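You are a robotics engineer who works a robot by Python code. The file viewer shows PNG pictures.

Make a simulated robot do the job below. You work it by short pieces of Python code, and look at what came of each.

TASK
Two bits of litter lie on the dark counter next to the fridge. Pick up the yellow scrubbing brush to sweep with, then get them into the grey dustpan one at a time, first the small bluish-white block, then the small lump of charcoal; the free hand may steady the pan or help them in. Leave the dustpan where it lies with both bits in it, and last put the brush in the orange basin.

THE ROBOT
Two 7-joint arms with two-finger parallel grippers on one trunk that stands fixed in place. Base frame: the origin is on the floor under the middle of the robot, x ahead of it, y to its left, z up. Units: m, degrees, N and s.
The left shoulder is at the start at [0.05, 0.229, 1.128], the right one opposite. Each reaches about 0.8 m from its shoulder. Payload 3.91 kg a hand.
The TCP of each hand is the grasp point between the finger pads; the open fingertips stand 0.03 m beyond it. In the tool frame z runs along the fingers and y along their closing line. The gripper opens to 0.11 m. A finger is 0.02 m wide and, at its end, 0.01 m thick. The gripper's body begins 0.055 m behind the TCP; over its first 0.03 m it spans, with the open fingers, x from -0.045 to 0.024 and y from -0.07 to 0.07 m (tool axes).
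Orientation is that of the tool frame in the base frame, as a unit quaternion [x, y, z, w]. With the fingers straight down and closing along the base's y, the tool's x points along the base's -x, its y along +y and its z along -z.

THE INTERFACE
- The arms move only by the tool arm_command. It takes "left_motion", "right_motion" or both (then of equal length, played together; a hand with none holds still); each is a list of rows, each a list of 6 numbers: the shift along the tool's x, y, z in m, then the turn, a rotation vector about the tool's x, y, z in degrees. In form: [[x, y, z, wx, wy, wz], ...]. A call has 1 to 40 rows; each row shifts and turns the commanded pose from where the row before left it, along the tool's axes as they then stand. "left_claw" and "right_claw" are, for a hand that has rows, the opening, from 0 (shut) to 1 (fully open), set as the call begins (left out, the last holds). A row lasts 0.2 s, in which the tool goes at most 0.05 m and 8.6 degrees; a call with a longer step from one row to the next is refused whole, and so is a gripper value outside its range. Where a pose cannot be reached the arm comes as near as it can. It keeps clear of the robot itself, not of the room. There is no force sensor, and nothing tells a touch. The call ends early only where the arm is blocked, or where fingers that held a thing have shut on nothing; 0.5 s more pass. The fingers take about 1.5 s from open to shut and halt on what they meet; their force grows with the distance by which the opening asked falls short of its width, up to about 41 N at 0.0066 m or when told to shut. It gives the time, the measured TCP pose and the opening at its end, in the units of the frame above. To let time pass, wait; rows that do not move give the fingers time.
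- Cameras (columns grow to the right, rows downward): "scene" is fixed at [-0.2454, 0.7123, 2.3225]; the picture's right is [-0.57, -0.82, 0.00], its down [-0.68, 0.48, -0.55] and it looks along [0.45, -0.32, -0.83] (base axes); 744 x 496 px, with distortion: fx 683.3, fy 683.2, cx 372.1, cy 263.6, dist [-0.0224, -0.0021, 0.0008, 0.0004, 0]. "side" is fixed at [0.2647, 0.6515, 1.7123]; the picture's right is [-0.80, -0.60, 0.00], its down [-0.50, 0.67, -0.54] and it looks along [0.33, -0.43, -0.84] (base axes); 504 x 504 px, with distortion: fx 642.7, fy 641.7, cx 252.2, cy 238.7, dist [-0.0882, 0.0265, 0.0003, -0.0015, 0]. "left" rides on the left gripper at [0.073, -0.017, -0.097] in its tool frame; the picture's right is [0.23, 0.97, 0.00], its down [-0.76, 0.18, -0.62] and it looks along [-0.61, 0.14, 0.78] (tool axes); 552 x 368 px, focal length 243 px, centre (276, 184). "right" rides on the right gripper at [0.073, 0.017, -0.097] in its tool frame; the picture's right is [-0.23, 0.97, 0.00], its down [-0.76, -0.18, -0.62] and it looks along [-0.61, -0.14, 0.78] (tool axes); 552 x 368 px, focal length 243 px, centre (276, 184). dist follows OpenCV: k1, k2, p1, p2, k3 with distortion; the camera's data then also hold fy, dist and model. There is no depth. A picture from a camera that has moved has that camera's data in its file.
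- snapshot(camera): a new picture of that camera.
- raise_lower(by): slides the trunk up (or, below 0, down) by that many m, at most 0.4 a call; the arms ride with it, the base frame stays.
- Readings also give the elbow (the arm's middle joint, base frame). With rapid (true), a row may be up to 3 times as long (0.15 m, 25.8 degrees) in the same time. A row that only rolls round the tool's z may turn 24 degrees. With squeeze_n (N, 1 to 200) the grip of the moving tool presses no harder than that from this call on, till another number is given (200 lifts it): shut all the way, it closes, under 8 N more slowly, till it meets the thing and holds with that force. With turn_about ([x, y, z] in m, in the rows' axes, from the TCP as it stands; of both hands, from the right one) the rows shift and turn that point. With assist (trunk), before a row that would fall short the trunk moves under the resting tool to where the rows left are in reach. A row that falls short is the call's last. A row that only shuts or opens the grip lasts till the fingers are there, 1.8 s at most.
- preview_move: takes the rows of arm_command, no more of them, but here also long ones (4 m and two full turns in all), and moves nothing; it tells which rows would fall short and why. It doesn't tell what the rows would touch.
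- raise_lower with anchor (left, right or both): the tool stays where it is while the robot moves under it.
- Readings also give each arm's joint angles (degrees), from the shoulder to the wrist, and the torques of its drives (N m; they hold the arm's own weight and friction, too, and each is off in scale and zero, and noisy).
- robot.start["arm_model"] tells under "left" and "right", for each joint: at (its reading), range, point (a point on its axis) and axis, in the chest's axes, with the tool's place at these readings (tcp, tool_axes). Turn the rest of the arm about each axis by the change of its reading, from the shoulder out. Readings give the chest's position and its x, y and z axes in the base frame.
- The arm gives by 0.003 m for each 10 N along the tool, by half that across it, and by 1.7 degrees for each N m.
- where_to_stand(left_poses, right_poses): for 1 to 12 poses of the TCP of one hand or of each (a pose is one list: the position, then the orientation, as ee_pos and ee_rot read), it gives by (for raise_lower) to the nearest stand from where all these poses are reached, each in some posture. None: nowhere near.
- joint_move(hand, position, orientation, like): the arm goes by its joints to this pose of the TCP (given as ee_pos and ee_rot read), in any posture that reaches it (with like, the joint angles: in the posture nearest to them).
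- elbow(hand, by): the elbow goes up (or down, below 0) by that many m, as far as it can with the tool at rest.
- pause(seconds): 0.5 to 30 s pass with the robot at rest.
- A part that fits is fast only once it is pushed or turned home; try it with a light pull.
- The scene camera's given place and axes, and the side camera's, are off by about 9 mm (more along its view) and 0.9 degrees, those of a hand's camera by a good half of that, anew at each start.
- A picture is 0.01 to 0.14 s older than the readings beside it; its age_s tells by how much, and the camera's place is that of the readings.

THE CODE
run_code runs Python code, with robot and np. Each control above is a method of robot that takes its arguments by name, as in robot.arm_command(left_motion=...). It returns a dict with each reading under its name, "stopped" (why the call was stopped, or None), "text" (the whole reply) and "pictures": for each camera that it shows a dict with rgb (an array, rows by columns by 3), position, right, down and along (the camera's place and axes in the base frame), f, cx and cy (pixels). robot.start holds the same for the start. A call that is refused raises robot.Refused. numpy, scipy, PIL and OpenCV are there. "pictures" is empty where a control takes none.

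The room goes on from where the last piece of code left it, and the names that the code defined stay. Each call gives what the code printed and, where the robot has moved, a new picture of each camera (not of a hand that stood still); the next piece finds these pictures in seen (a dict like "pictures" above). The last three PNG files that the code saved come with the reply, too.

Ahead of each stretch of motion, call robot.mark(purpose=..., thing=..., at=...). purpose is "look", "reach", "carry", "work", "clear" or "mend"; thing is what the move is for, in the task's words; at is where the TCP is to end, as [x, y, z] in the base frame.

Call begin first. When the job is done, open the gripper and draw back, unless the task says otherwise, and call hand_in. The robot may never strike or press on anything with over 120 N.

Request:
begin()

```text
The code runs in /workdir/runs/start0.
clock: 0.0
left_ee_pos: [0.2605, 0.3249, 1.1641]
left_ee_rot: [0.001, 1.0, 0.0, 0.0]
left_gripper_width: 0.1101
left_joint angles: [19.4, 125.1, 12.8, 123.6, -43.1, 96.5, -145.8]
left_joint torques: [2.91, 10.54, 4.57, -3.67, -0.02, 0.01, 0.07]
left_elbow: [0.0099, 0.4784, 1.3046]
right_ee_pos: [0.3536, 0.0002, 1.1435]
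right_ee_rot: [0.001, 1.0, 0.0, -0.001]
right_gripper_width: 0.1102
right_joint angles: [110.3, 14.0, -74.4, 97.9, -66.7, 106.4, -89.8]
right_joint torques: [12.27, 1.05, 5.06, -1.38, 0.02, 0.08, 0.1]
right_elbow: [0.3361, -0.2847, 1.2366]
trunk travel left (down, up): [-0.348, 0.155]
chest position: [-0.0002, -0.0003, 1.1293]
chest axes: [[1.0, 0.0, 0.0], [0.0, 1.0, 0.0], [0.0, 0.0, 1.0]]
at 0 s; pictures: scene, right, left, side
```

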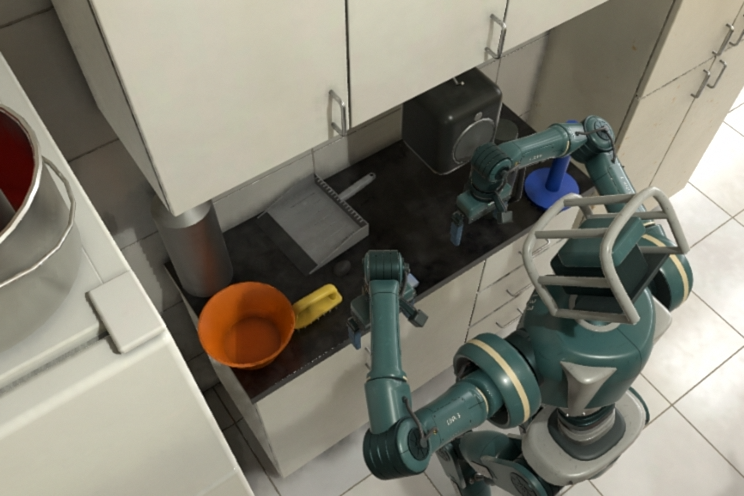

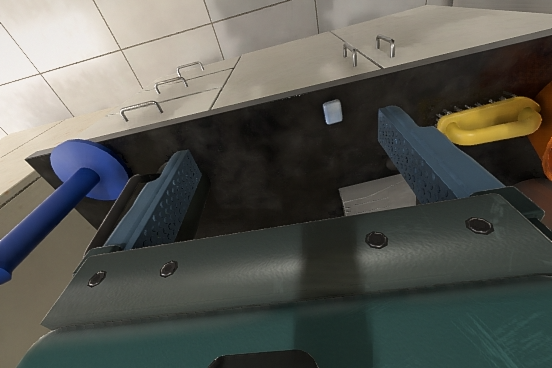

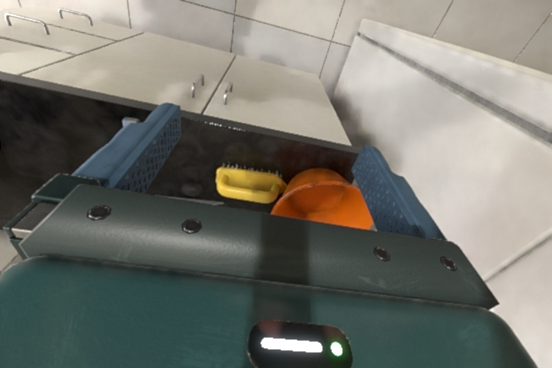

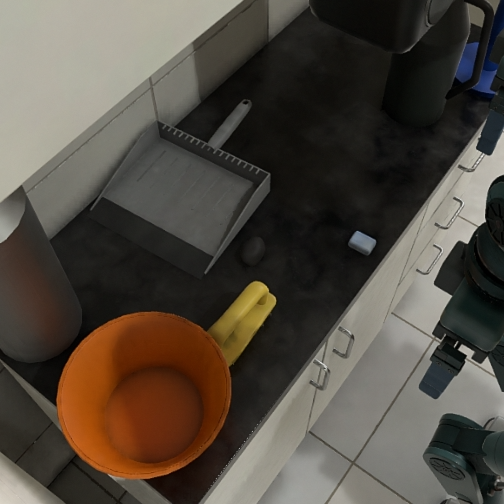

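```python
from PIL import Image
import cv2
S=robot.start
print(S.keys())
for k,v in S.items():
    if k not in('pictures','text'): print(k,v)
for c,p in S['pictures'].items():
    print(c,{k:v for k,v in p.items() if k!='rgb'},p['rgb'].shape)
def crop(p,box,s,name,gain=1.0,gam=1.0):
    a=p['rgb'] if isinstance(p,dict) else p
    x0,y0,x1,y1=box
    b=a[y0:y1,x0:x1].astype(float)/255
    b=np.clip((b**gam)*gain,0,1)
    b=cv2.resize((b*255).astype(np.uint8),None,fx=s,fy=s,interpolation=cv2.INTER_CUBIC)
    b=np.ascontiguousarray(b)
    st=10 if s>=5 else 20
    for x in range((x0//st+1)*st,x1,st):
        X=int((x-x0+.5)*s); cv2.line(b,(X,0),(X,8),(0,255,0),1); cv2.putText(b,str(x),(X-12,20),0,0.35,(0,255,0),1)
    for y in range((y0//st+1)*st,y1,st):
        Y=int((y-y0+.5)*s); cv2.line(b,(0,Y),(8,Y),(0,255,0),1); cv2.putText(b,str(y),(10,Y+4),0,0.35,(0,255,0),1)
    Image.fromarray(b).save(name)
P0=S['pictures']
crop(P0['side'],(70,80,400,400),3,'a.png',gam=0.7)
crop(P0['scene'],(180,140,460,400),4,'b.png',gam=0.7)
crop(P0['right'],(290,60,552,230),4,'c.png',gam=0.7)
```

```text
dict_keys(['stopped', 'text', 'clock', 'left_ee_pos', 'left_ee_rot', 'left_gripper_width', 'left_joint angles', 'left_joint torques', 'left_elbow', 'right_ee_pos', 'right_ee_rot', 'right_gripper_width', 'right_joint angles', 'right_joint torques', 'right_elbow', 'trunk travel left (down, up)', 'chest position', 'chest axes', 'pictures', 'arm_model'])
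stopped None
clock 0.0
left_ee_pos [0.2605, 0.3249, 1.1641]
left_ee_rot [0.001, 1.0, 0.0, 0.0]
left_gripper_width 0.1101
left_joint angles [19.4, 125.1, 12.8, 123.6, -43.1, 96.5, -145.8]
left_joint torques [2.91, 10.54, 4.57, -3.67, -0.02, 0.01, 0.07]
left_elbow [0.0099, 0.4784, 1.3046]
right_ee_pos [0.3536, 0.0002, 1.1435]
right_ee_rot [0.001, 1.0, 0.0, -0.001]
right_gripper_width 0.1102
right_joint angles [110.3, 14.0, -74.4, 97.9, -66.7, 106.4, -89.8]
right_joint torques [12.27, 1.05, 5.06, -1.38, 0.02, 0.08, 0.1]
right_elbow [0.3361, -0.2847, 1.2366]
trunk travel left (down, up) [-0.348, 0.155]
chest position [-0.0002, -0.0003, 1.1293]
chest axes [[1.0, 0.0, 0.0], [0.0, 1.0, 0.0], [0.0, 0.0, 1.0]]
arm_model {'left': {'at': [19.4, 125.1, 12.81, 123.56, -43.11, 96.46, -145.79], 'range': [[-66.0, 170.0], [-23.0, 147.0], [-147.0, 147.0], [2.0, 144.0], [-164.0, 164.0], [-115.0, 115.0], [-172.0, 172.0]], 'point': [[0.05, 0.1646, 0.0], [0.05, 0.229, 0.0], [0.0322, 0.3051, 0.0504], [0.008, 0.4801, 0.178], [0.0932, 0.4387, 0.2034], [0.2608, 0.3248, 0.2264], [0.2608, 0.3248, 0.1714]], 'axis': [[0.0, -1.0, 0.0], [0.9432, 0.0, 0.3322], [0.191, -0.8182, -0.5423], [0.4742, 0.5606, -0.6788], [-0.8218, 0.5585, -0.1128], [0.5621, 0.8271, 0.0002], [-0.0004, 0.0, 1.0]], 'slides': [False, False, False, False, False, False, False], 'tcp': [0.2609, 0.3248, 0.0364], 'tool_axes': [[-1.0, -0.0002, -0.0004], [-0.0002, 1.0, 0.0], [0.0004, 0.0, -1.0]]}, 'right': {'at': [110.3, 13.96, -74.38, 97.91, -66.73, 106.4, -89.81], 'range': [[-66.0, 170.0], [-23.0, 147.0], [-147.0, 147.0], [2.0, 144.0], [-164.0, 164.0], [-115.0, 115.0], [-172.0, 172.0]], 'point': [[0.05, -0.1646, 0.0], [0.05, -0.229, 0.0], [0.1346, -0.2514, 0.0313], [0.3346, -0.2851, 0.111], [0.3528, -0.1953, 0.1458], [0.3524, 0.0004, 0.2037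], [0.3525, 0.0004, 0.1487]], 'axis': [[0.0, -1.0, 0.0], [0.3469, 0.0, -0.9379], [0.9102, -0.2413, 0.3367], [-0.395, -0.2613, 0.8807], [-0.0019, 0.9589, 0.2837], [-1.0, -0.0019, -0.0005], [0.0005, 0.0013, -1.0]], 'slides': [False, False, False, False, False, False, False], 'tcp': [0.3525, 0.0006, 0.0137], 'tool_axes': [[-1.0, 0.0015, -0.0005], [0.0015, 1.0, 0.0013], [0.0005, 0.0013, -1.0]]}}
scene {'position': array([-0.2454,  0.7123,  2.3225]), 'right': array([-0.573 , -0.8195,  0.    ]), 'down': array([-0.6838,  0.4781, -0.5512]), 'along': array([ 0.4517, -0.3158, -0.8344]), 'f': 683.3, 'cx': 372.1, 'cy': 263.6, 'fy': 683.2, 'dist': array([-0.0224, -0.0021,  0.0008,  0.0004,  0.    ]), 'model': 'radial', 'age_s': 0.015} (496, 744, 3)
right {'position': array([0.2789, 0.0194, 1.2403]), 'right': array([ 2.288e-01,  9.735e-01, -5.000e-04]), 'down': array([ 0.7608, -0.1785,  0.6239]), 'along': array([ 0.6073, -0.1431, -0.7815]), 'f': 243.1, 'cx': 276.0, 'cy': 184.0, 'age_s': 0.02} (368, 552, 3)
left {'position': array([0.1881, 0.3071, 1.2612]), 'right': array([-0.2264,  0.974 , -0.    ]), 'down': array([0.7626, 0.1773, 0.622 ]), 'along': array([ 0.6059,  0.1409, -0.783 ]), 'f': 243.1, 'cx': 276.0, 'cy': 184.0, 'age_s': 0.033} (368, 552, 3)
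side {'position': array([0.2647, 0.6515, 1.7123]), 'right': array([-0.7989, -0.6015,  0.    ]), 'down': array([-0.5048,  0.6704, -0.5438]), 'along': array([ 0.3271, -0.4344, -0.8392]), 'f': 642.7, 'cx': 252.2, 'cy': 238.7, 'fy': 641.7, 'dist': array([-0.0882,  0.0265,  0.0003, -0.0015,  0.    ]), 'model': 'radial', 'age_s': 0.016} (504, 504, 3)
at 0 s; pictures: a.png, b.png, c.png
```

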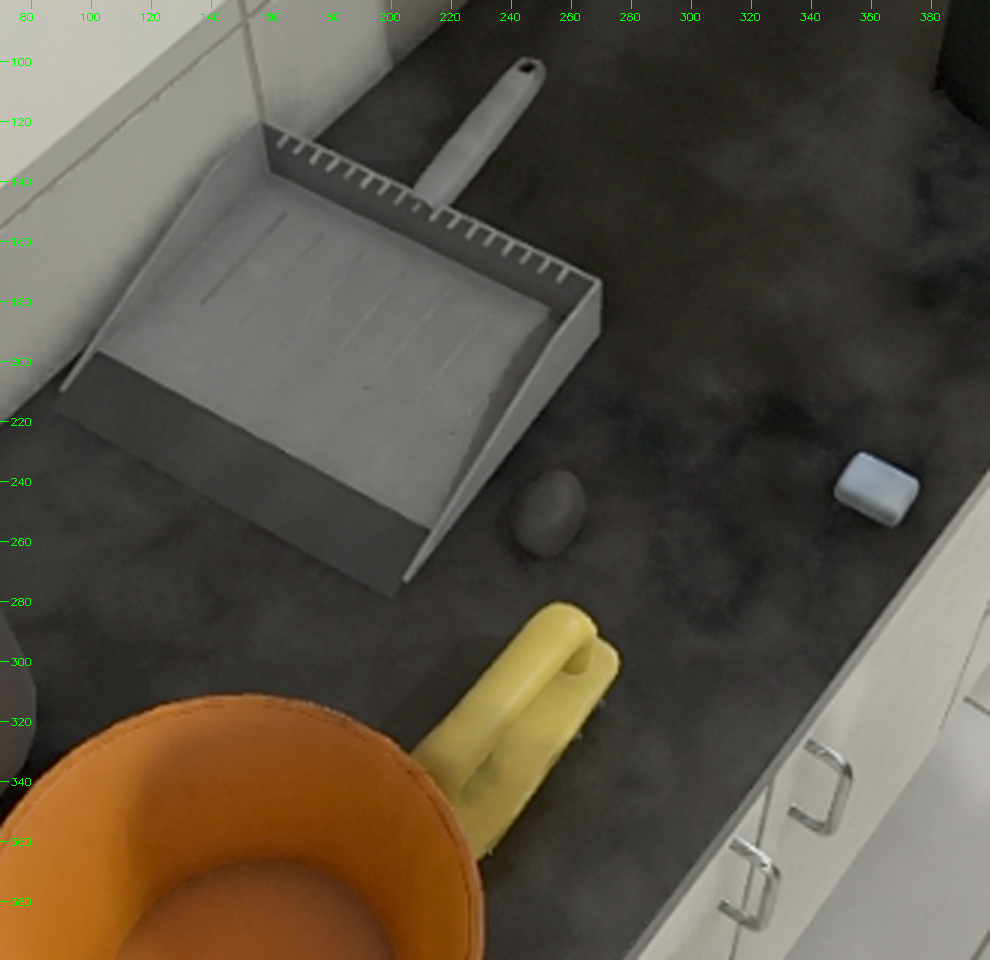

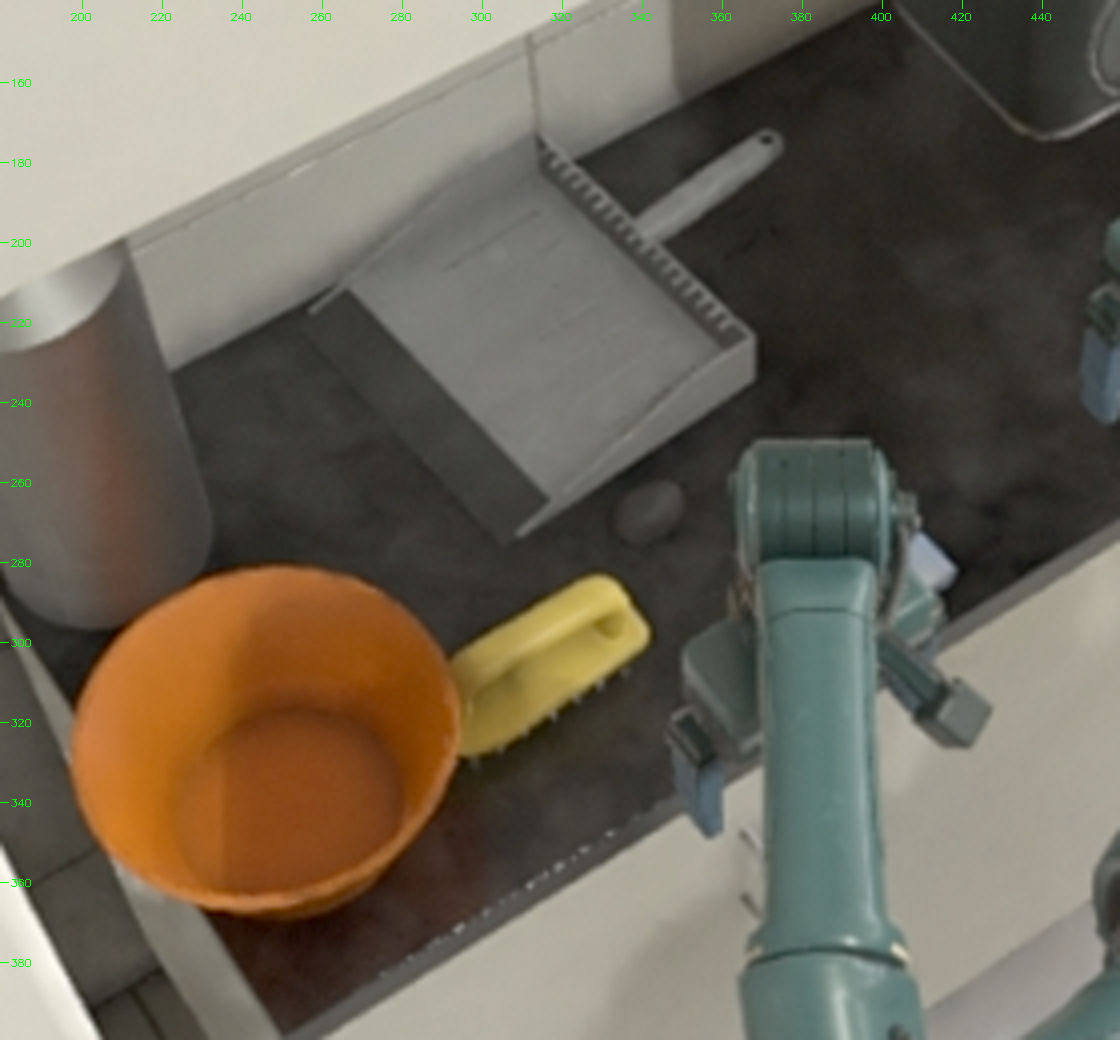

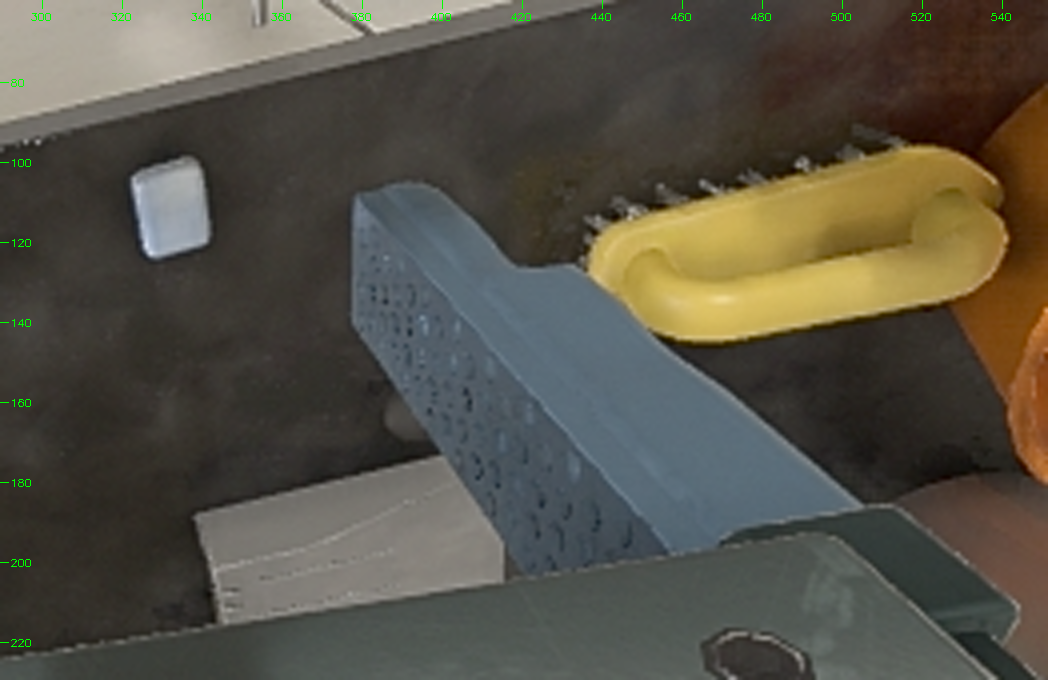

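```python
from scipy.spatial.transform import Rotation as Rot
from scipy.optimize import least_squares
def Kd(p):
    K=np.array([[p['f'],0,p['cx']],[0,p.get('fy',p['f']),p['cy']],[0,0,1.]])
    return K,np.array(p.get('dist',np.zeros(5)),float)
def Rc(p):
    M=np.stack([p['right'],p['down'],p['along']],1).astype(float)
    u,s,vt=np.linalg.svd(M); return u@vt
def ray(p,uv):
    K,d=Kd(p)
    n=cv2.undistortPoints(np.array([[uv]],float),K,d)[0,0]
    r=Rc(p)@np.array([n[0],n[1],1]); return np.array(p['position'],float),r/np.linalg.norm(r)
def proj(p,X):
    K,d=Kd(p); X=np.atleast_2d(X).astype(float)
    Xc=(X-p['position'])@Rc(p)
    return cv2.projectPoints(Xc,np.zeros(3),np.zeros(3),K,d)[0][:,0].squeeze()
def onz(p,uv,z):
    o,r=ray(p,uv); return o+r*(z-o[2])/r[2]
def tri(obs):
    A=np.zeros((3,3));b=np.zeros(3)
    for p,uv in obs:
        o,r=ray(p,uv);M=np.eye(3)-np.outer(r,r);A+=M;b+=M@o
    X=np.linalg.solve(A,b)
    return X,[np.round(proj(p,X)-uv,1) for p,uv in obs]
np.set_printoptions(precision=4,suppress=True)
def A_(x,y): return (70+x/3-.5,80+y/3-.5)
def B_(x,y): return (180+x/4-.5,140+y/4-.5)
def C_(x,y): return (290+x/4-.5,60+y/4-.5)
sd,sc,rt,lf=P0['side'],P0['scene'],P0['right'],P0['left']
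pts={'hole':[(sd,A_(527,67)),(sc,B_(766,140))],
'backfar_top':[(sd,A_(263,121)),(sc,B_(540,137))],
'backnear_top':[(sd,A_(599,283)),(sc,B_(752,336))],
'backnear_bot':[(sd,A_(600,334)),(sc,B_(755,379)),(rt,C_(195,516))],
'wallnear_tip':[(sd,A_(405,581)),(sc,B_(517,536))],
'wallfar_tip':[(sd,A_(63,390)),(sc,B_(310,313))],
'lipnear':[(sd,A_(392,598)),(sc,B_(505,546))],
'coal':[(sd,A_(548,513)),(sc,B_(648,513))],
'block':[(sd,A_(877,487)),(rt,C_(171,208))],
}
for k,o in pts.items(): print(k,*tri(o))
crop(P0['left'],(100,90,400,250),4,'a.png',gam=0.7)
crop(P0['scene'],(380,40,640,260),4,'b.png',gam=0.7)
crop(P0['side'],(0,0,504,504),2,'c.png',gam=0.7)
```

```text
hole [0.7628 0.0109 0.9028] [array([-0.2, -0.4]), array([0.1, 0.3])]
backfar_top [0.8606 0.1322 0.896 ] [array([0.3, 0.4]), array([-0.1, -0.3])]
backnear_top [0.6388 0.1087 0.8913] [array([-0.1, -0.2]), array([0. , 0.1])]
backnear_bot [0.6622 0.0821 0.8007] [array([-3.3, -0.8]), array([ 2.5, -0.9]), array([ 1.6, -1.9])]
wallnear_tip [0.616  0.306  0.8595] [array([-0. ,  1.4]), array([ 0.2, -0.8])]
wallfar_tip [0.8217 0.3357 0.8908] [array([-0., -0.]), array([0., 0.])]
lipnear [0.6186 0.3142 0.8511] [array([-0. ,  1.2]), array([ 0.2, -0.7])]
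coal [0.5835 0.228  0.8574] [array([0.1, 1. ]), array([ 0.1, -0.6])]
block [0.4678 0.0797 0.8128] [array([-0.8, -1.2]), array([ 0.2, -1.4])]
at 0 s; pictures: a.png, b.png, c.png
```

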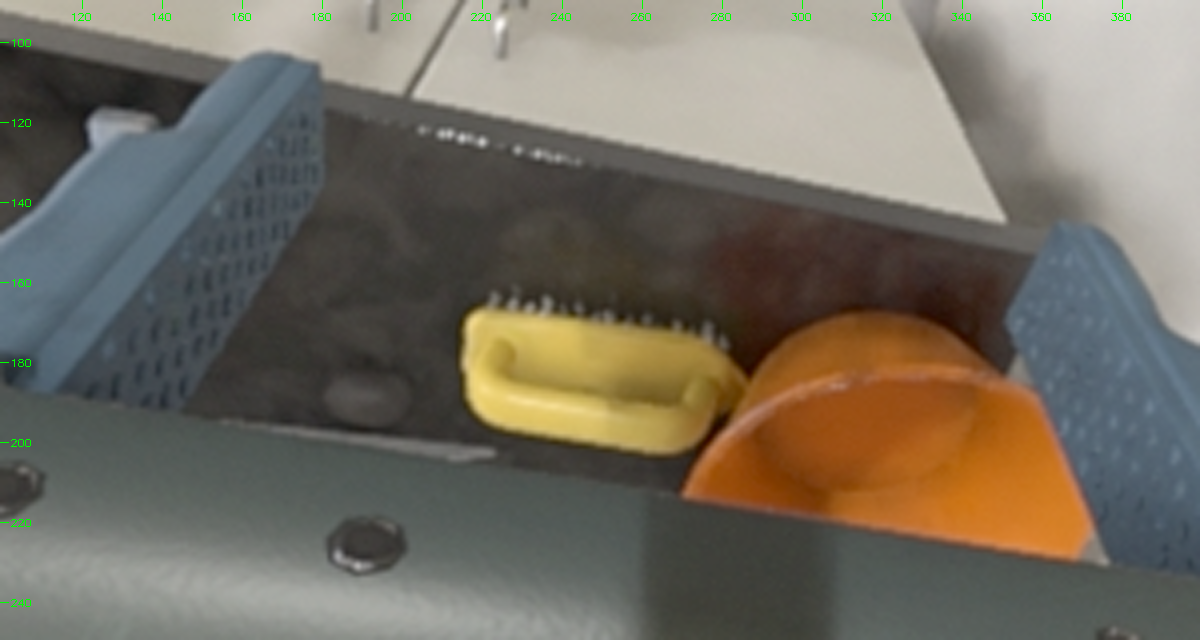

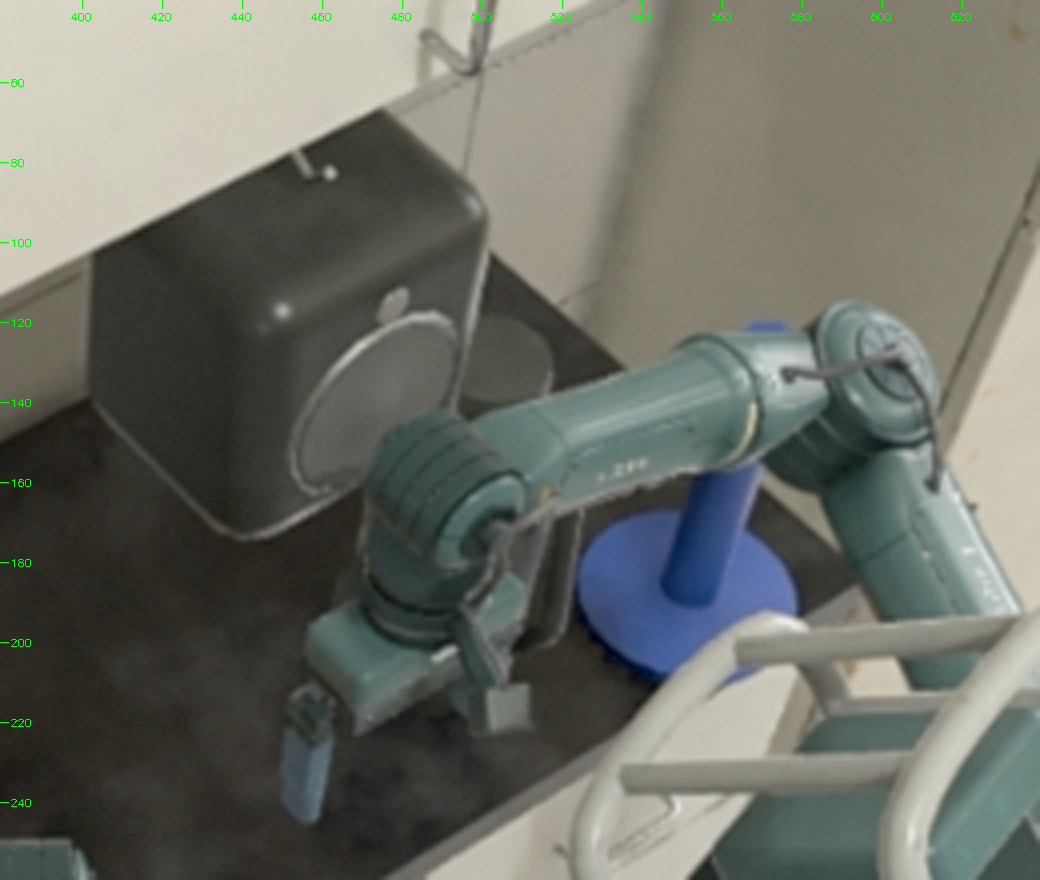

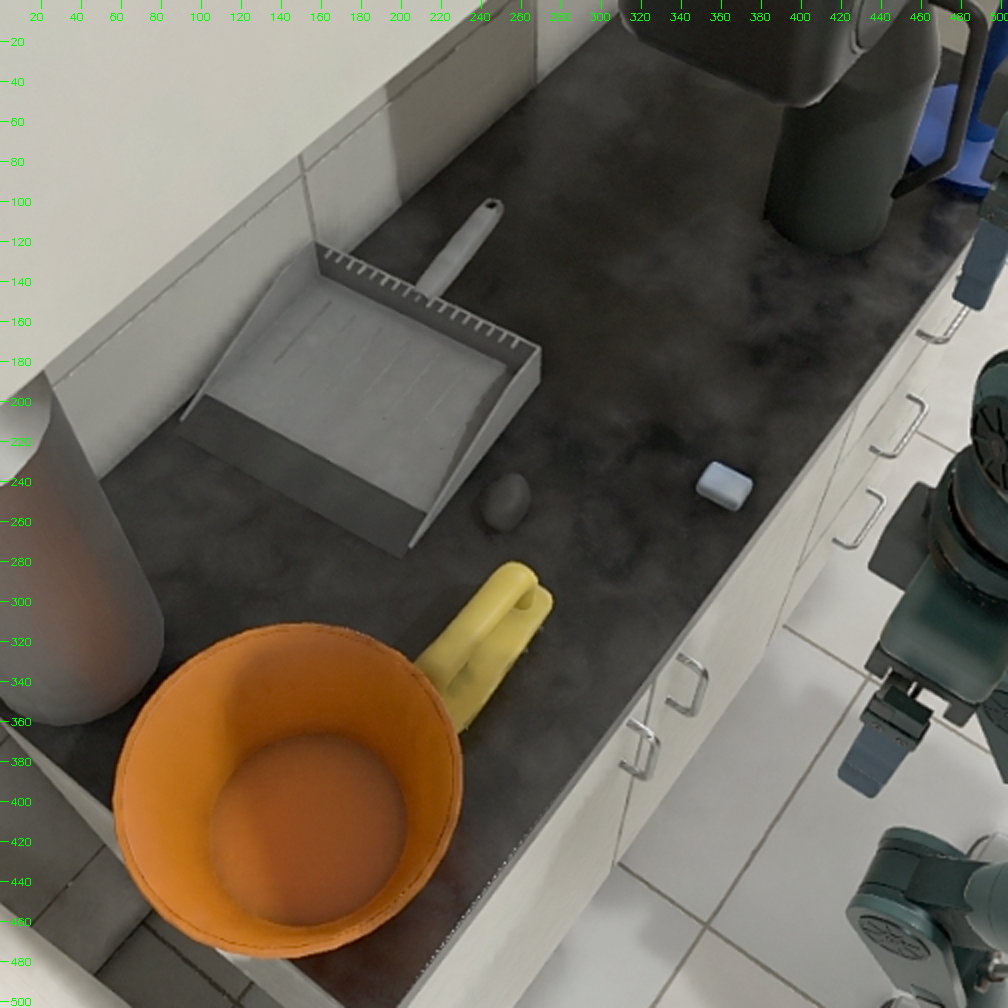

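```python
crop(sd,(290,100,504,504),3,'a.png',gam=0.7)
crop(rt,(100,0,460,170),4,'b.png',gam=0.8)
crop(lf,(0,0,400,180),4,'c.png',gam=0.8)
def toolR(q): return Rot.from_quat(q).as_matrix()
for h in('left','right'):
    R=toolR(S[h+'_ee_rot']);t=np.array(S[h+'_ee_pos'])
    for x in(-.01,.01):
        for y in(-.065,-.055,.055,.065):
            X=t+R@[x,y,.03]; print(h,x,y,proj(P0[h],X),proj(sd,X),proj(sc,X))
```

```text
left -0.01 -0.065 [165.9169 141.9412] [475.3035 286.0074] [409.6991 306.5783]
left -0.01 -0.055 [183.4227 145.3718] [470.9853 292.8371] [405.6757 309.065 ]
left -0.01 0.055 [355.4367 179.0811] [418.8382 374.4452] [360.1617 337.1903]
left -0.01 0.065 [369.4203 181.8215] [413.6432 382.4887] [355.907 339.819]
left 0.01 -0.065 [164.2101 109.6618] [492.6258 296.2388] [415.697  313.7522]
left 0.01 -0.055 [183.3403 113.7545] [488.3933 303.1955] [411.6608 316.2721]
left 0.01 0.055 [369.4738 153.5758] [437.1959 386.3603] [365.9927 344.7778]
left 0.01 0.065 [384.4598 156.7819] [432.0871 394.5608] [361.7227 347.4424]
right -0.01 -0.065 [182.3558 184.3071] [513.9429  86.8489] [500.6946 209.3976]
right -0.01 -0.055 [196.2307 181.6386] [510.9416  90.9771] [497.2947 211.414 ]
right -0.01 0.055 [366.7219 148.8485] [475.3312 139.8001] [458.9154 234.1774]
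right -0.01 0.065 [384.0534 145.5151] [471.84   144.5707] [455.3351 236.301 ]
right 0.01 -0.065 [167.4274 159.7492] [527.632   93.3917] [506.5916 215.2156]
right 0.01 -0.055 [182.2954 156.6282] [524.6905  97.5851] [503.1841 217.2564]
right 0.01 0.055 [366.7394 117.9115] [489.7579 147.1996] [464.7119 240.2978]
right 0.01 0.065 [385.6725 113.9373] [486.3299 152.0494] [461.1223 242.4476]
at 0 s; pictures: a.png, b.png, c.png
```

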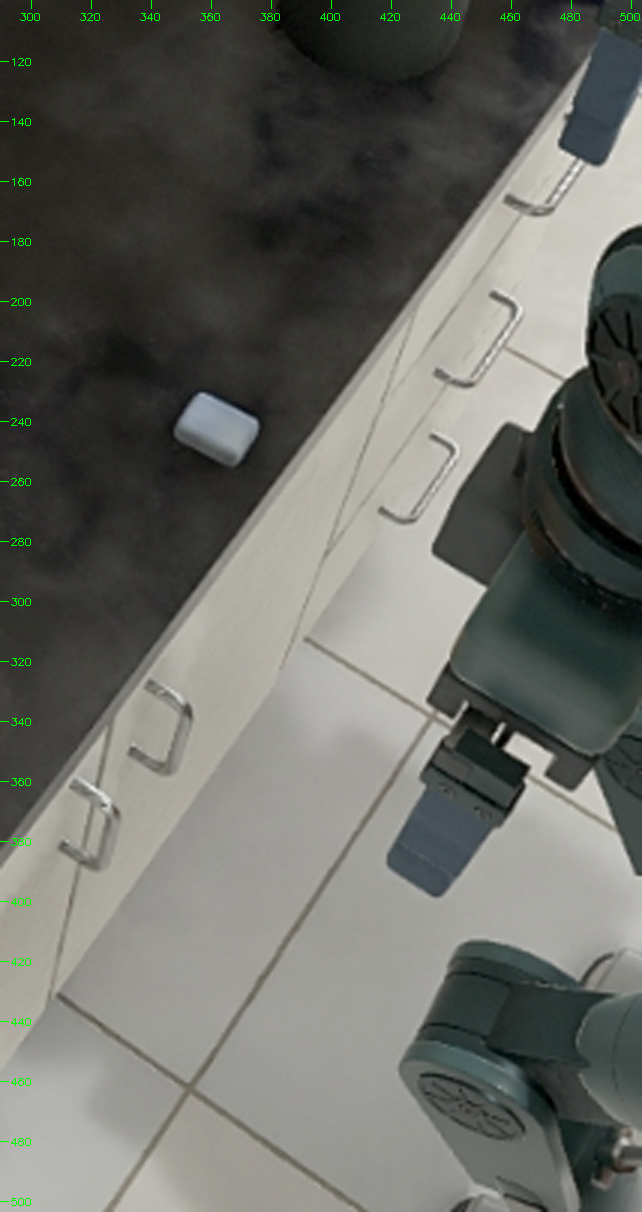

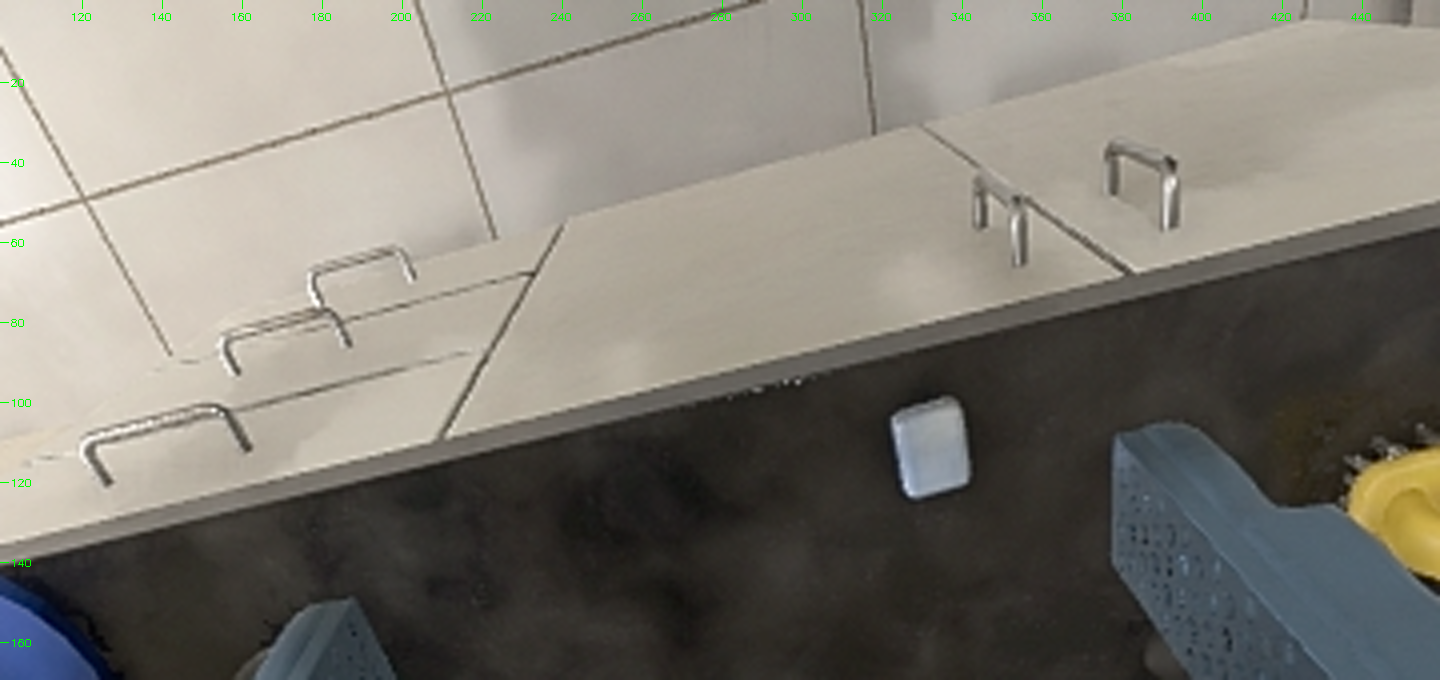

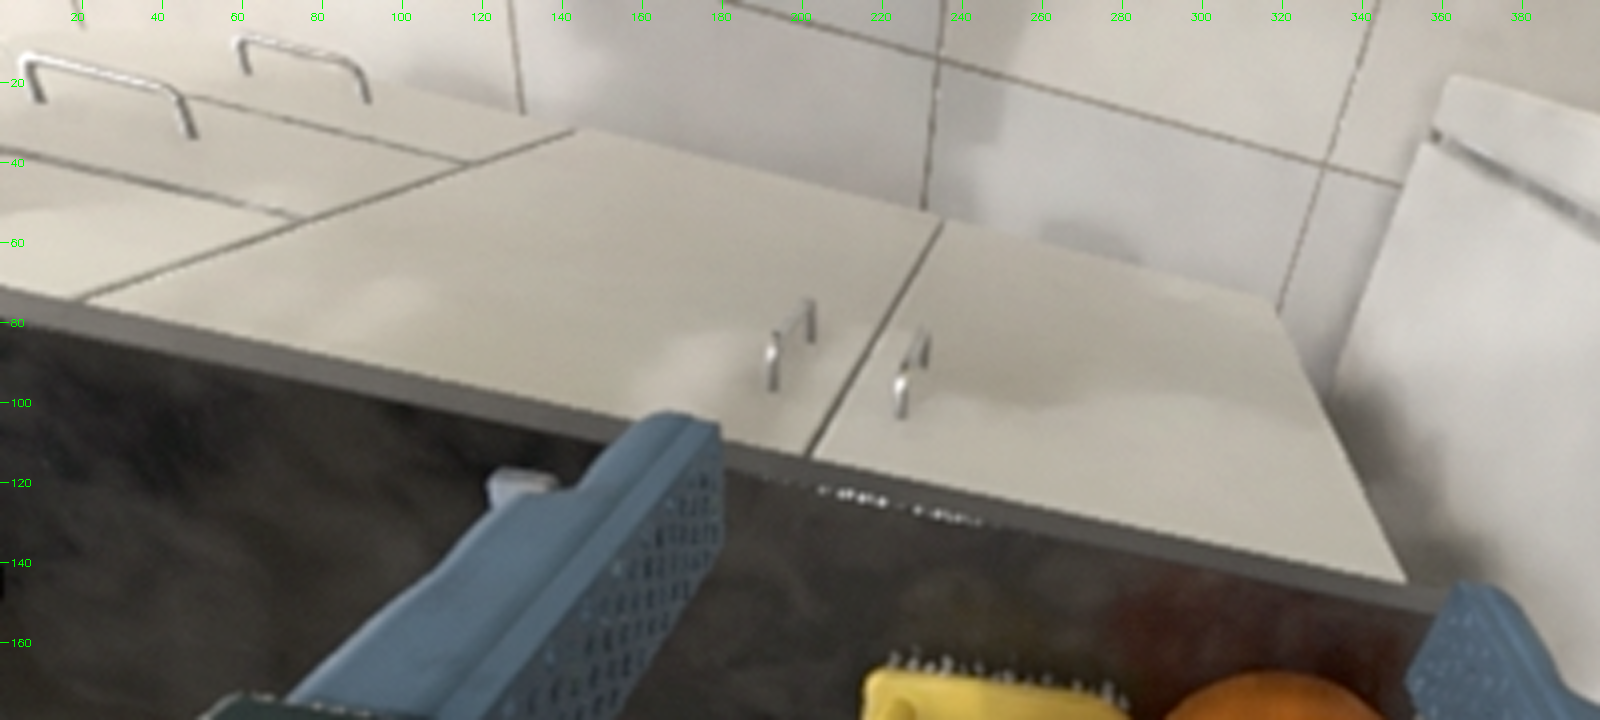

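```python
crop(sc,(230,230,560,496),4,'a.png',gam=0.8)
crop(rt,(130,90,450,230),4,'b.png',gam=0.7)
crop(sc,(0,0,744,496),2,'c.png',gam=0.8)
```

```text
at 0 s; pictures: a.png, b.png, c.png
```

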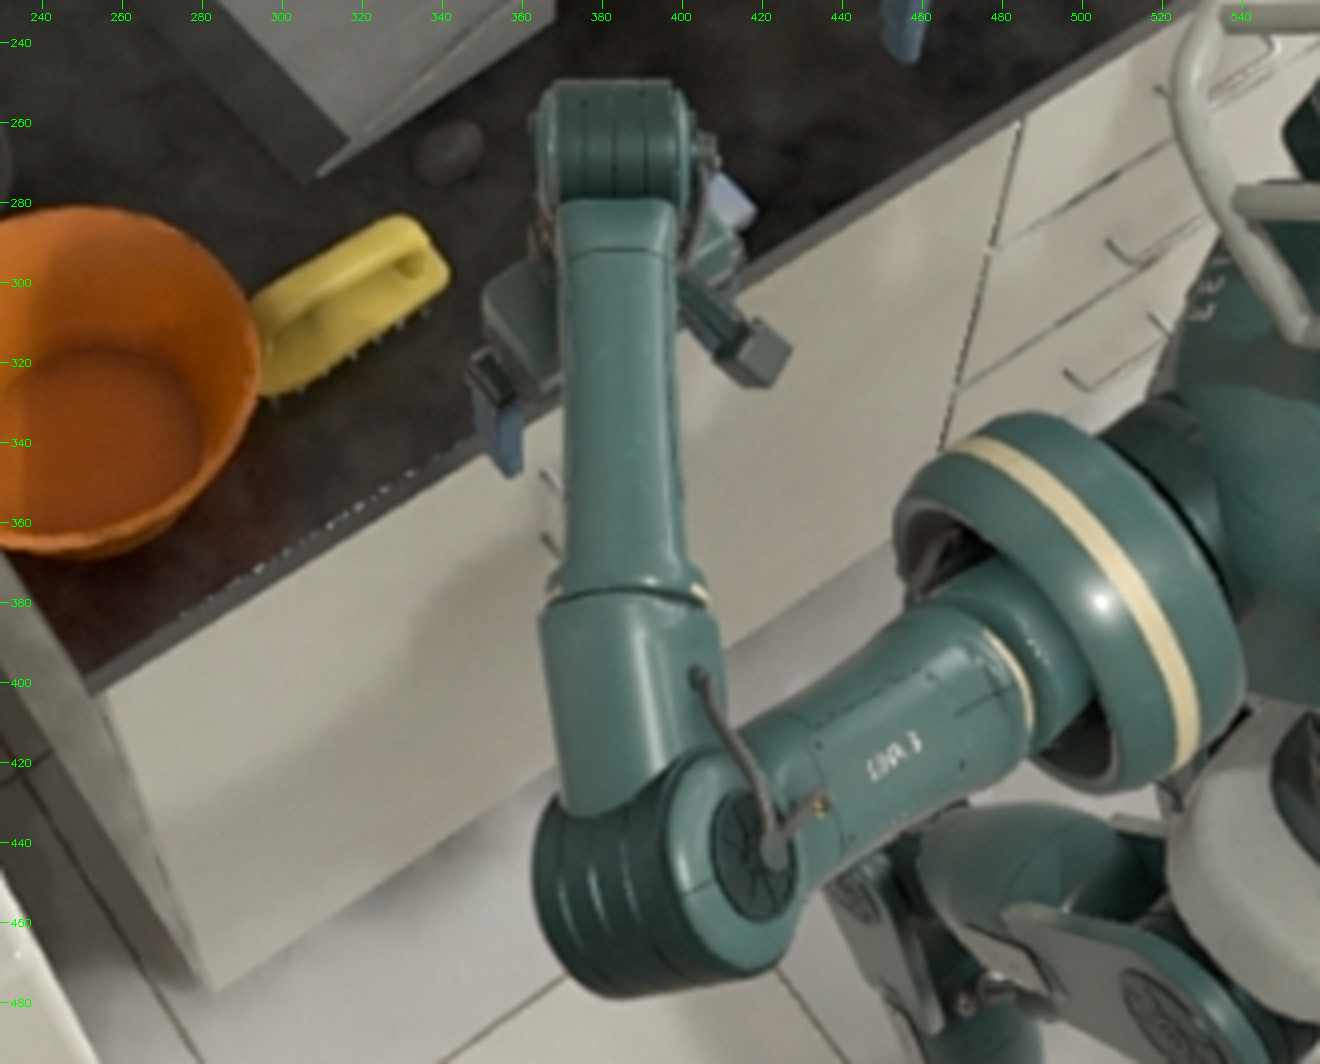

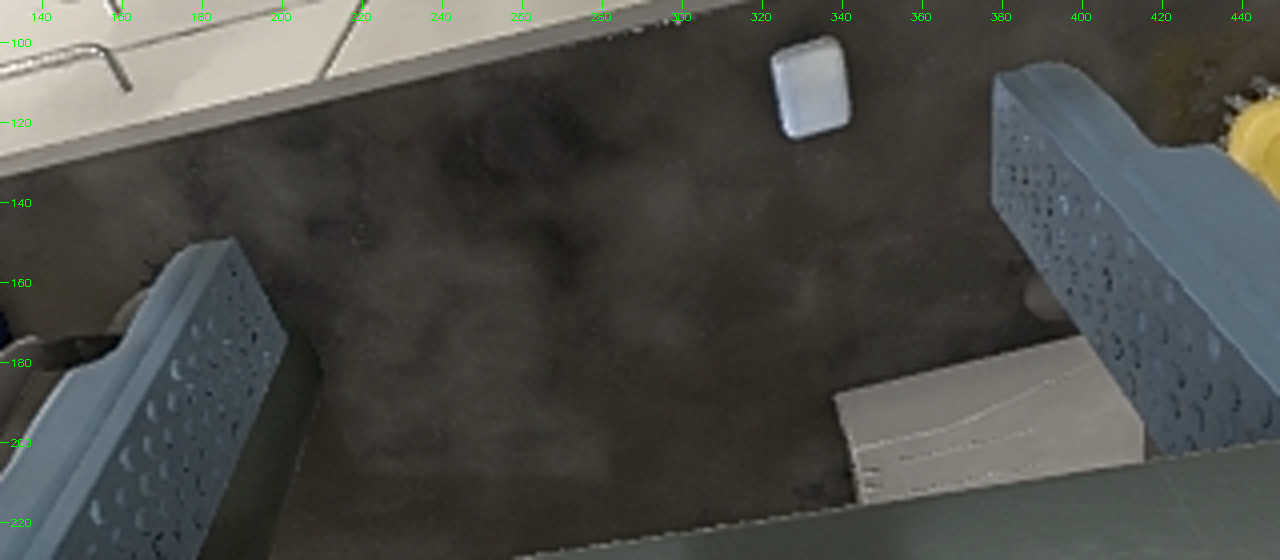

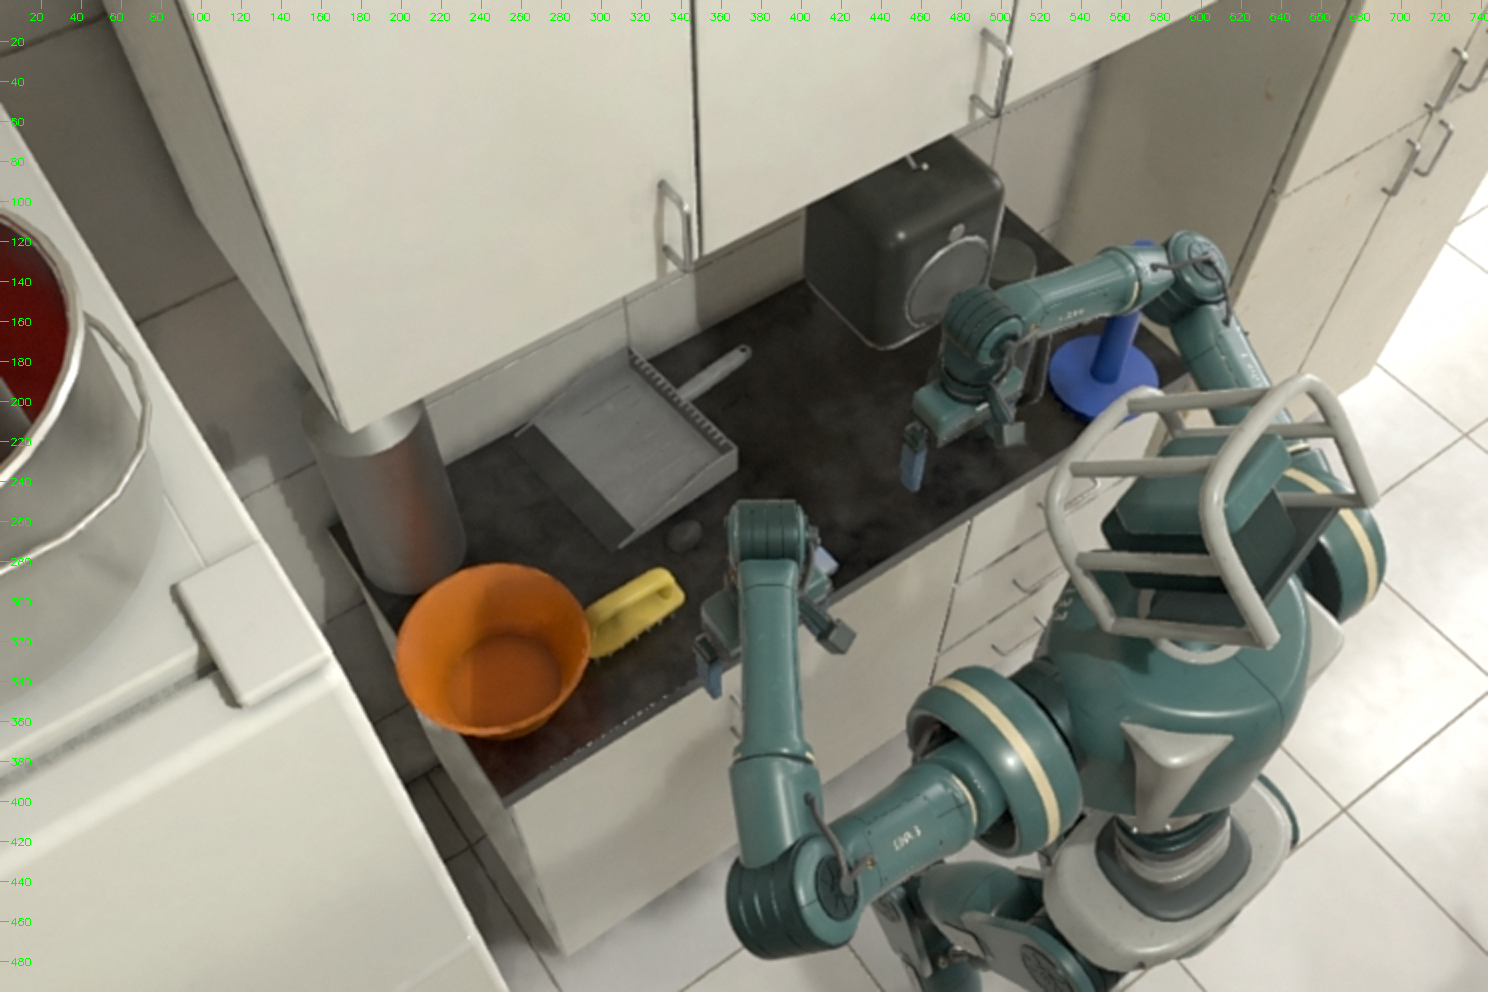

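```python
def mk(x0,y0,s): return lambda x,y:(x0+x/s-.5,y0+y/s-.5)
D_=mk(290,100,3);E_=mk(100,0,4);F_=mk(0,0,4);G_=mk(230,230,4);H_=mk(130,90,4);L_=mk(100,90,4);M_=mk(380,40,4);N_=mk(0,0,2)
PIC={'sd':('side',sd),'sc':('scene',sc),'rt':('right',rt),'lf':('left',lf)}
OB={
'hRt':dict(sd=D_(148,686),rt=E_(1020,264),lf=F_(773,388)),
'hRb':dict(sd=D_(132,751),rt=E_(980,227),lf=F_(811,341)),
'hLt':dict(sd=D_(73,784),rt=E_(1170,227),lf=F_(901,416),sc=G_(543,473)),
'hLb':dict(sd=D_(62,846),rt=E_(1112,193),lf=F_(924,366),sc=G_(544,538)),
'd1l':dict(sd=D_(506,199),rt=E_(248,450),sc=G_(1157,90)),
'd2l':dict(sd=D_(436,373),rt=E_(348,346),lf=F_(193,137),sc=G_(1108,241)),
'd2r':dict(sd=D_(491,293),rt=E_(237,374),lf=F_(41,101)),
'd3l':dict(sd=D_(380,510),rt=E_(413,279),lf=F_(367,102),sc=G_(1066,373)),
'd3r':dict(sd=D_(431,436),rt=E_(320,305),lf=F_(248,73),sc=G_(1152,316)),
's23':dict(rt=E_(535,272),lf=F_(478,164),sd=D_(326,555),sc=G_(957,390)),
's12':dict(rt=E_(492,347),lf=F_(311,220),sc=G_(991,251)),
'gapb':dict(rt=E_(920,124),lf=F_(944,221),sd=D_(51,1000)),
'tile1':dict(sd=D_(190,1088),lf=F_(938,59)),
'tile2':dict(sd=D_(433,717),rt=E_(447,92)),
'cabbl':dict(sc=G_(213,993),lf=F_(1272,298)),
'hole':dict(sd=A_(527,67),sc=B_(766,140)),
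'backfar_top':dict(sd=A_(263,121),sc=B_(540,137)),
'backnear_top':dict(sd=A_(599,283),sc=B_(752,336)),
'backnear_bot':dict(sd=A_(600,334),sc=B_(755,379),rt=C_(195,516)),
'wallnear_tip':dict(sd=A_(405,581),sc=B_(517,536),lf=L_(496,455)),
'wallfar_tip':dict(sd=A_(63,390),sc=B_(310,313)),
'lipnear':dict(sd=A_(392,598),sc=B_(505,546)),
'coal':dict(sd=A_(548,513),sc=B_(648,513),lf=L_(367,397)),
'block':dict(sd=A_(877,488),rt=C_(171,208)),
}
ZFIX={'tile1':0,'tile2':0}
def tp(h,v,St=S): return np.array(St[h+'_ee_pos'])+toolR(St[h+'_ee_rot'])@np.array(v)
KN=[('rt',tp('right',[.01,-.055,.03]),H_(233,238),1.5),('rt',tp('right',[-.01,-.055,.03]),H_(288,337),1.5),('rt',tp('right',[.01,.055,.03]),H_(995,75),1.5),('rt',tp('right',[-.01,.055,.03]),H_(993,203),1.5),
('lf',tp('left',[.01,-.055,.03]),L_(320,65),1.5),('lf',tp('left',[-.01,-.055,.03]),L_(325,185),1.5),('lf',tp('left',[.01,.055,.03]),L_(1060,224),1.5),('lf',tp('left',[-.01,.055,.03]),L_(1005,322),1.5),
('sd',tp('left',[-.01,.064,.03]),D_(387,862),1.5),('sd',tp('left',[.01,.064,.03]),D_(440,899),1.5),('sd',tp('right',[-.01,.064,.03]),D_(558,146),1.5),('sd',tp('right',[.01,.064,.03]),D_(602,167),1.5),
('sc',tp('left',[.01,.064,.03]),G_(510,478),1.5),('sc',tp('right',[.01,.064,.03]),M_(308,826),1.5)]
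CAMS=['side','scene','right','left']
CAL={c:np.zeros(6) for c in CAMS}
def corr(c,p,v=None):
    v=CAL[c] if v is None else v
    R=Rc(p);q=dict(p);q['position']=np.array(p['position'])+R@v[:3]
    R2=R@Rot.from_rotvec(v[3:]).as_matrix();q['right'],q['down'],q['along']=R2.T;return q
def BA(verbose=True):
    names=list(OB)
    X0=[tri([(corr(*PIC[k]),uv) for k,uv in OB[n].items()])[0] for n in names]
    def res(x):
        cal={c:x[6*i:6*i+6] for i,c in enumerate(CAMS)}
        cp={k:corr(c,p,cal[c]) for k,(c,p) in PIC.items()}
        r=[]
        for c in CAMS:
            f=1 if c in('side','scene') else .6
            r+=list(cal[c]/(f*np.array([.005,.005,.008,.009,.009,.009])))
        for i,n in enumerate(names):
            X=x[24+3*i:27+3*i]
            for k,uv in OB[n].items(): r+=list((proj(cp[k],X)-uv)/.5)
            if n in ZFIX: r.append((X[2]-ZFIX[n])/.002)
        for k,X,uv,s in KN: r+=list((proj(cp[k],X)-uv)/s)
        return np.array(r)
    s=least_squares(res,np.concatenate([CAL[c] for c in CAMS]+X0),loss='soft_l1',x_scale=.01)
    C=np.linalg.inv(s.jac.T@s.jac);sg=np.sqrt(np.diag(C))
    for i,c in enumerate(CAMS): CAL[c]=s.x[6*i:6*i+6];print(c,CAL[c][:3],np.degrees(CAL[c][3:]))
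    out={}
    for i,n in enumerate(names):
        out[n]=X=s.x[24+3*i:27+3*i]
        if verbose: print(n,X,sg[24+3*i:27+3*i],{k:tuple(np.round(proj(corr(*PIC[k]),X)-uv,1).tolist()) for k,uv in OB[n].items()})
    if verbose:
        for k,X,uv,s_ in KN: print(k,np.round(proj(corr(*PIC[k]),X)-uv,1))
    return out
PT=BA()
```

```text
side [0.0009 0.0013 0.0062] [ 0.4829 -0.2357  0.0537]
scene [ 0.0022  0.0002 -0.0042] [ 0.2824  0.3312 -0.0972]
right [-0.0042  0.0053  0.0039] [ 0.4209 -0.1821 -0.2659]
left [ 0.0025  0.0045 -0.0021] [-0.4461  0.0281 -0.1409]
hRt [0.448  0.153  0.6445] [0.0022 0.0017 0.0028] {'sd': (-0.1, -0.3), 'rt': (-0.1, -0.4), 'lf': (0.3, 0.1)}
hRb [0.448  0.1525 0.5452] [0.0025 0.0019 0.0035] {'sd': (-0.2, -0.1), 'rt': (0.1, -0.1), 'lf': (-0.1, -0.3)}
hLt [0.448  0.2337 0.6454] [0.0022 0.0016 0.0026] {'sd': (0.0, 0.0), 'rt': (-0.1, -0.1), 'lf': (0.0, 0.4), 'sc': (0.1, 0.1)}
hLb [0.4472 0.2339 0.5463] [0.0025 0.0019 0.0031] {'sd': (-0.1, 0.0), 'rt': (0.0, -0.0), 'lf': (0.0, -0.1), 'sc': (0.1, -0.1)}
d1l [ 0.449  -0.3273  0.6432] [0.0028 0.0044 0.006 ] {'sd': (-0.0, 0.1), 'rt': (-0.1, -0.1), 'sc': (-0.1, -0.2)}
d2l [ 0.4496 -0.3295  0.4205] [0.0033 0.0046 0.0069] {'sd': (-0.0, -0.2), 'rt': (0.1, -0.1), 'lf': (-0.0, 0.1), 'sc': (0.1, 0.3)}
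d2r [ 0.4503 -0.4307  0.4199] [0.0036 0.0066 0.0087] {'sd': (0.1, 0.2), 'rt': (-0.0, 0.2), 'lf': (-0.1, 0.1)}
d3l [ 0.4496 -0.3301  0.1995] [0.0041 0.0054 0.009 ] {'sd': (0.0, -0.0), 'rt': (0.1, -0.0), 'lf': (0.2, -0.1), 'sc': (0.1, -0.2)}
d3r [ 0.4515 -0.4341  0.194 ] [0.0043 0.0063 0.0099] {'sd': (-0.1, -0.1), 'rt': (0.0, -0.1), 'lf': (0.1, -0.2), 'sc': (-0.0, -0.1)}
s23 [ 0.4487 -0.1835  0.3227] [0.0035 0.0038 0.0069] {'rt': (-0.0, -0.0), 'lf': (-2.3, 0.3), 'sd': (-0.1, 0.5), 'sc': (-0.1, 0.0)}
s12 [ 0.451  -0.1848  0.5318] [0.0031 0.0036 0.0069] {'rt': (-0.2, 0.1), 'lf': (-0.3, 0.1), 'sc': (-0.4, 1.5)}
gapb [0.4483 0.1897 0.0923] [0.0043 0.0032 0.0074] {'rt': (0.1, 0.3), 'lf': (0.1, -0.5), 'sd': (-0.0, -0.1)}
tile1 [ 0.3168  0.1549 -0.0002] [0.0044 0.0035 0.002 ] {'sd': (0.1, -0.1), 'lf': (0.3, 0.0)}
tile2 [ 0.3171 -0.2851 -0.    ] [0.0044 0.0039 0.002 ] {'sd': (0.0, 0.0), 'rt': (0.0, 0.1)}
cabbl [0.4465 0.564  0.0854] [0.0052 0.0034 0.0122] {'sc': (0.2, 0.1), 'lf': (0.0, 0.3)}
hole [ 0.7978 -0.0289  0.8598] [0.005  0.0051 0.0075] {'sd': (0.0, 0.0), 'sc': (-0.0, -0.1)}
backfar_top [0.9124 0.0895 0.8391] [0.0087 0.0065 0.0112] {'sd': (0.2, 0.3), 'sc': (-0.2, -1.5)}
backnear_top [0.668  0.0734 0.8462] [0.0038 0.0042 0.0069] {'sd': (-0.1, -0.2), 'sc': (0.0, 0.4)}
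backnear_bot [0.6674 0.0718 0.7977] [0.0022 0.0017 0.0027] {'sd': (-0.0, -0.4), 'sc': (-0.1, 0.1), 'rt': (0.0, -0.4)}
wallnear_tip [0.6494 0.2758 0.802 ] [0.0027 0.0017 0.0037] {'sd': (-0.1, 0.2), 'sc': (0.2, -0.1), 'lf': (-0.1, 0.1)}
wallfar_tip [0.889  0.297  0.8048] [0.0115 0.0059 0.016 ] {'sd': (0.0, 0.1), 'sc': (-0.0, -0.2)}
lipnear [0.6511 0.2853 0.7955] [0.0046 0.0036 0.009 ] {'sd': (-0.0, 0.0), 'sc': (0.0, -0.0)}
coal [0.6123 0.1958 0.8066] [0.0026 0.0021 0.0038] {'sd': (-0.0, -0.2), 'sc': (0.2, -0.1), 'lf': (0.7, -0.1)}
block [0.4746 0.073  0.8069] [0.0017 0.0013 0.0023] {'sd': (0.2, 0.2), 'rt': (-0.0, 0.3)}
rt [ 0.2 -0.5]
rt [0.1 1.1]
rt [0.1 0.1]
rt [-0.4  0.8]
lf [ 0.6 -1.3]
lf [-0.3  0.6]
lf [-0.3 -0.4]
lf [-0.2  0.7]
sd [-0.5  0.5]
sd [0.6 0.4]
sd [ 0.2 -0.7]
sd [ 0.2 -0.2]
sc [-0.   1.2]
sc [-0.3 -0.3]
at 0 s; pictures: none, as the robot has not moved
```

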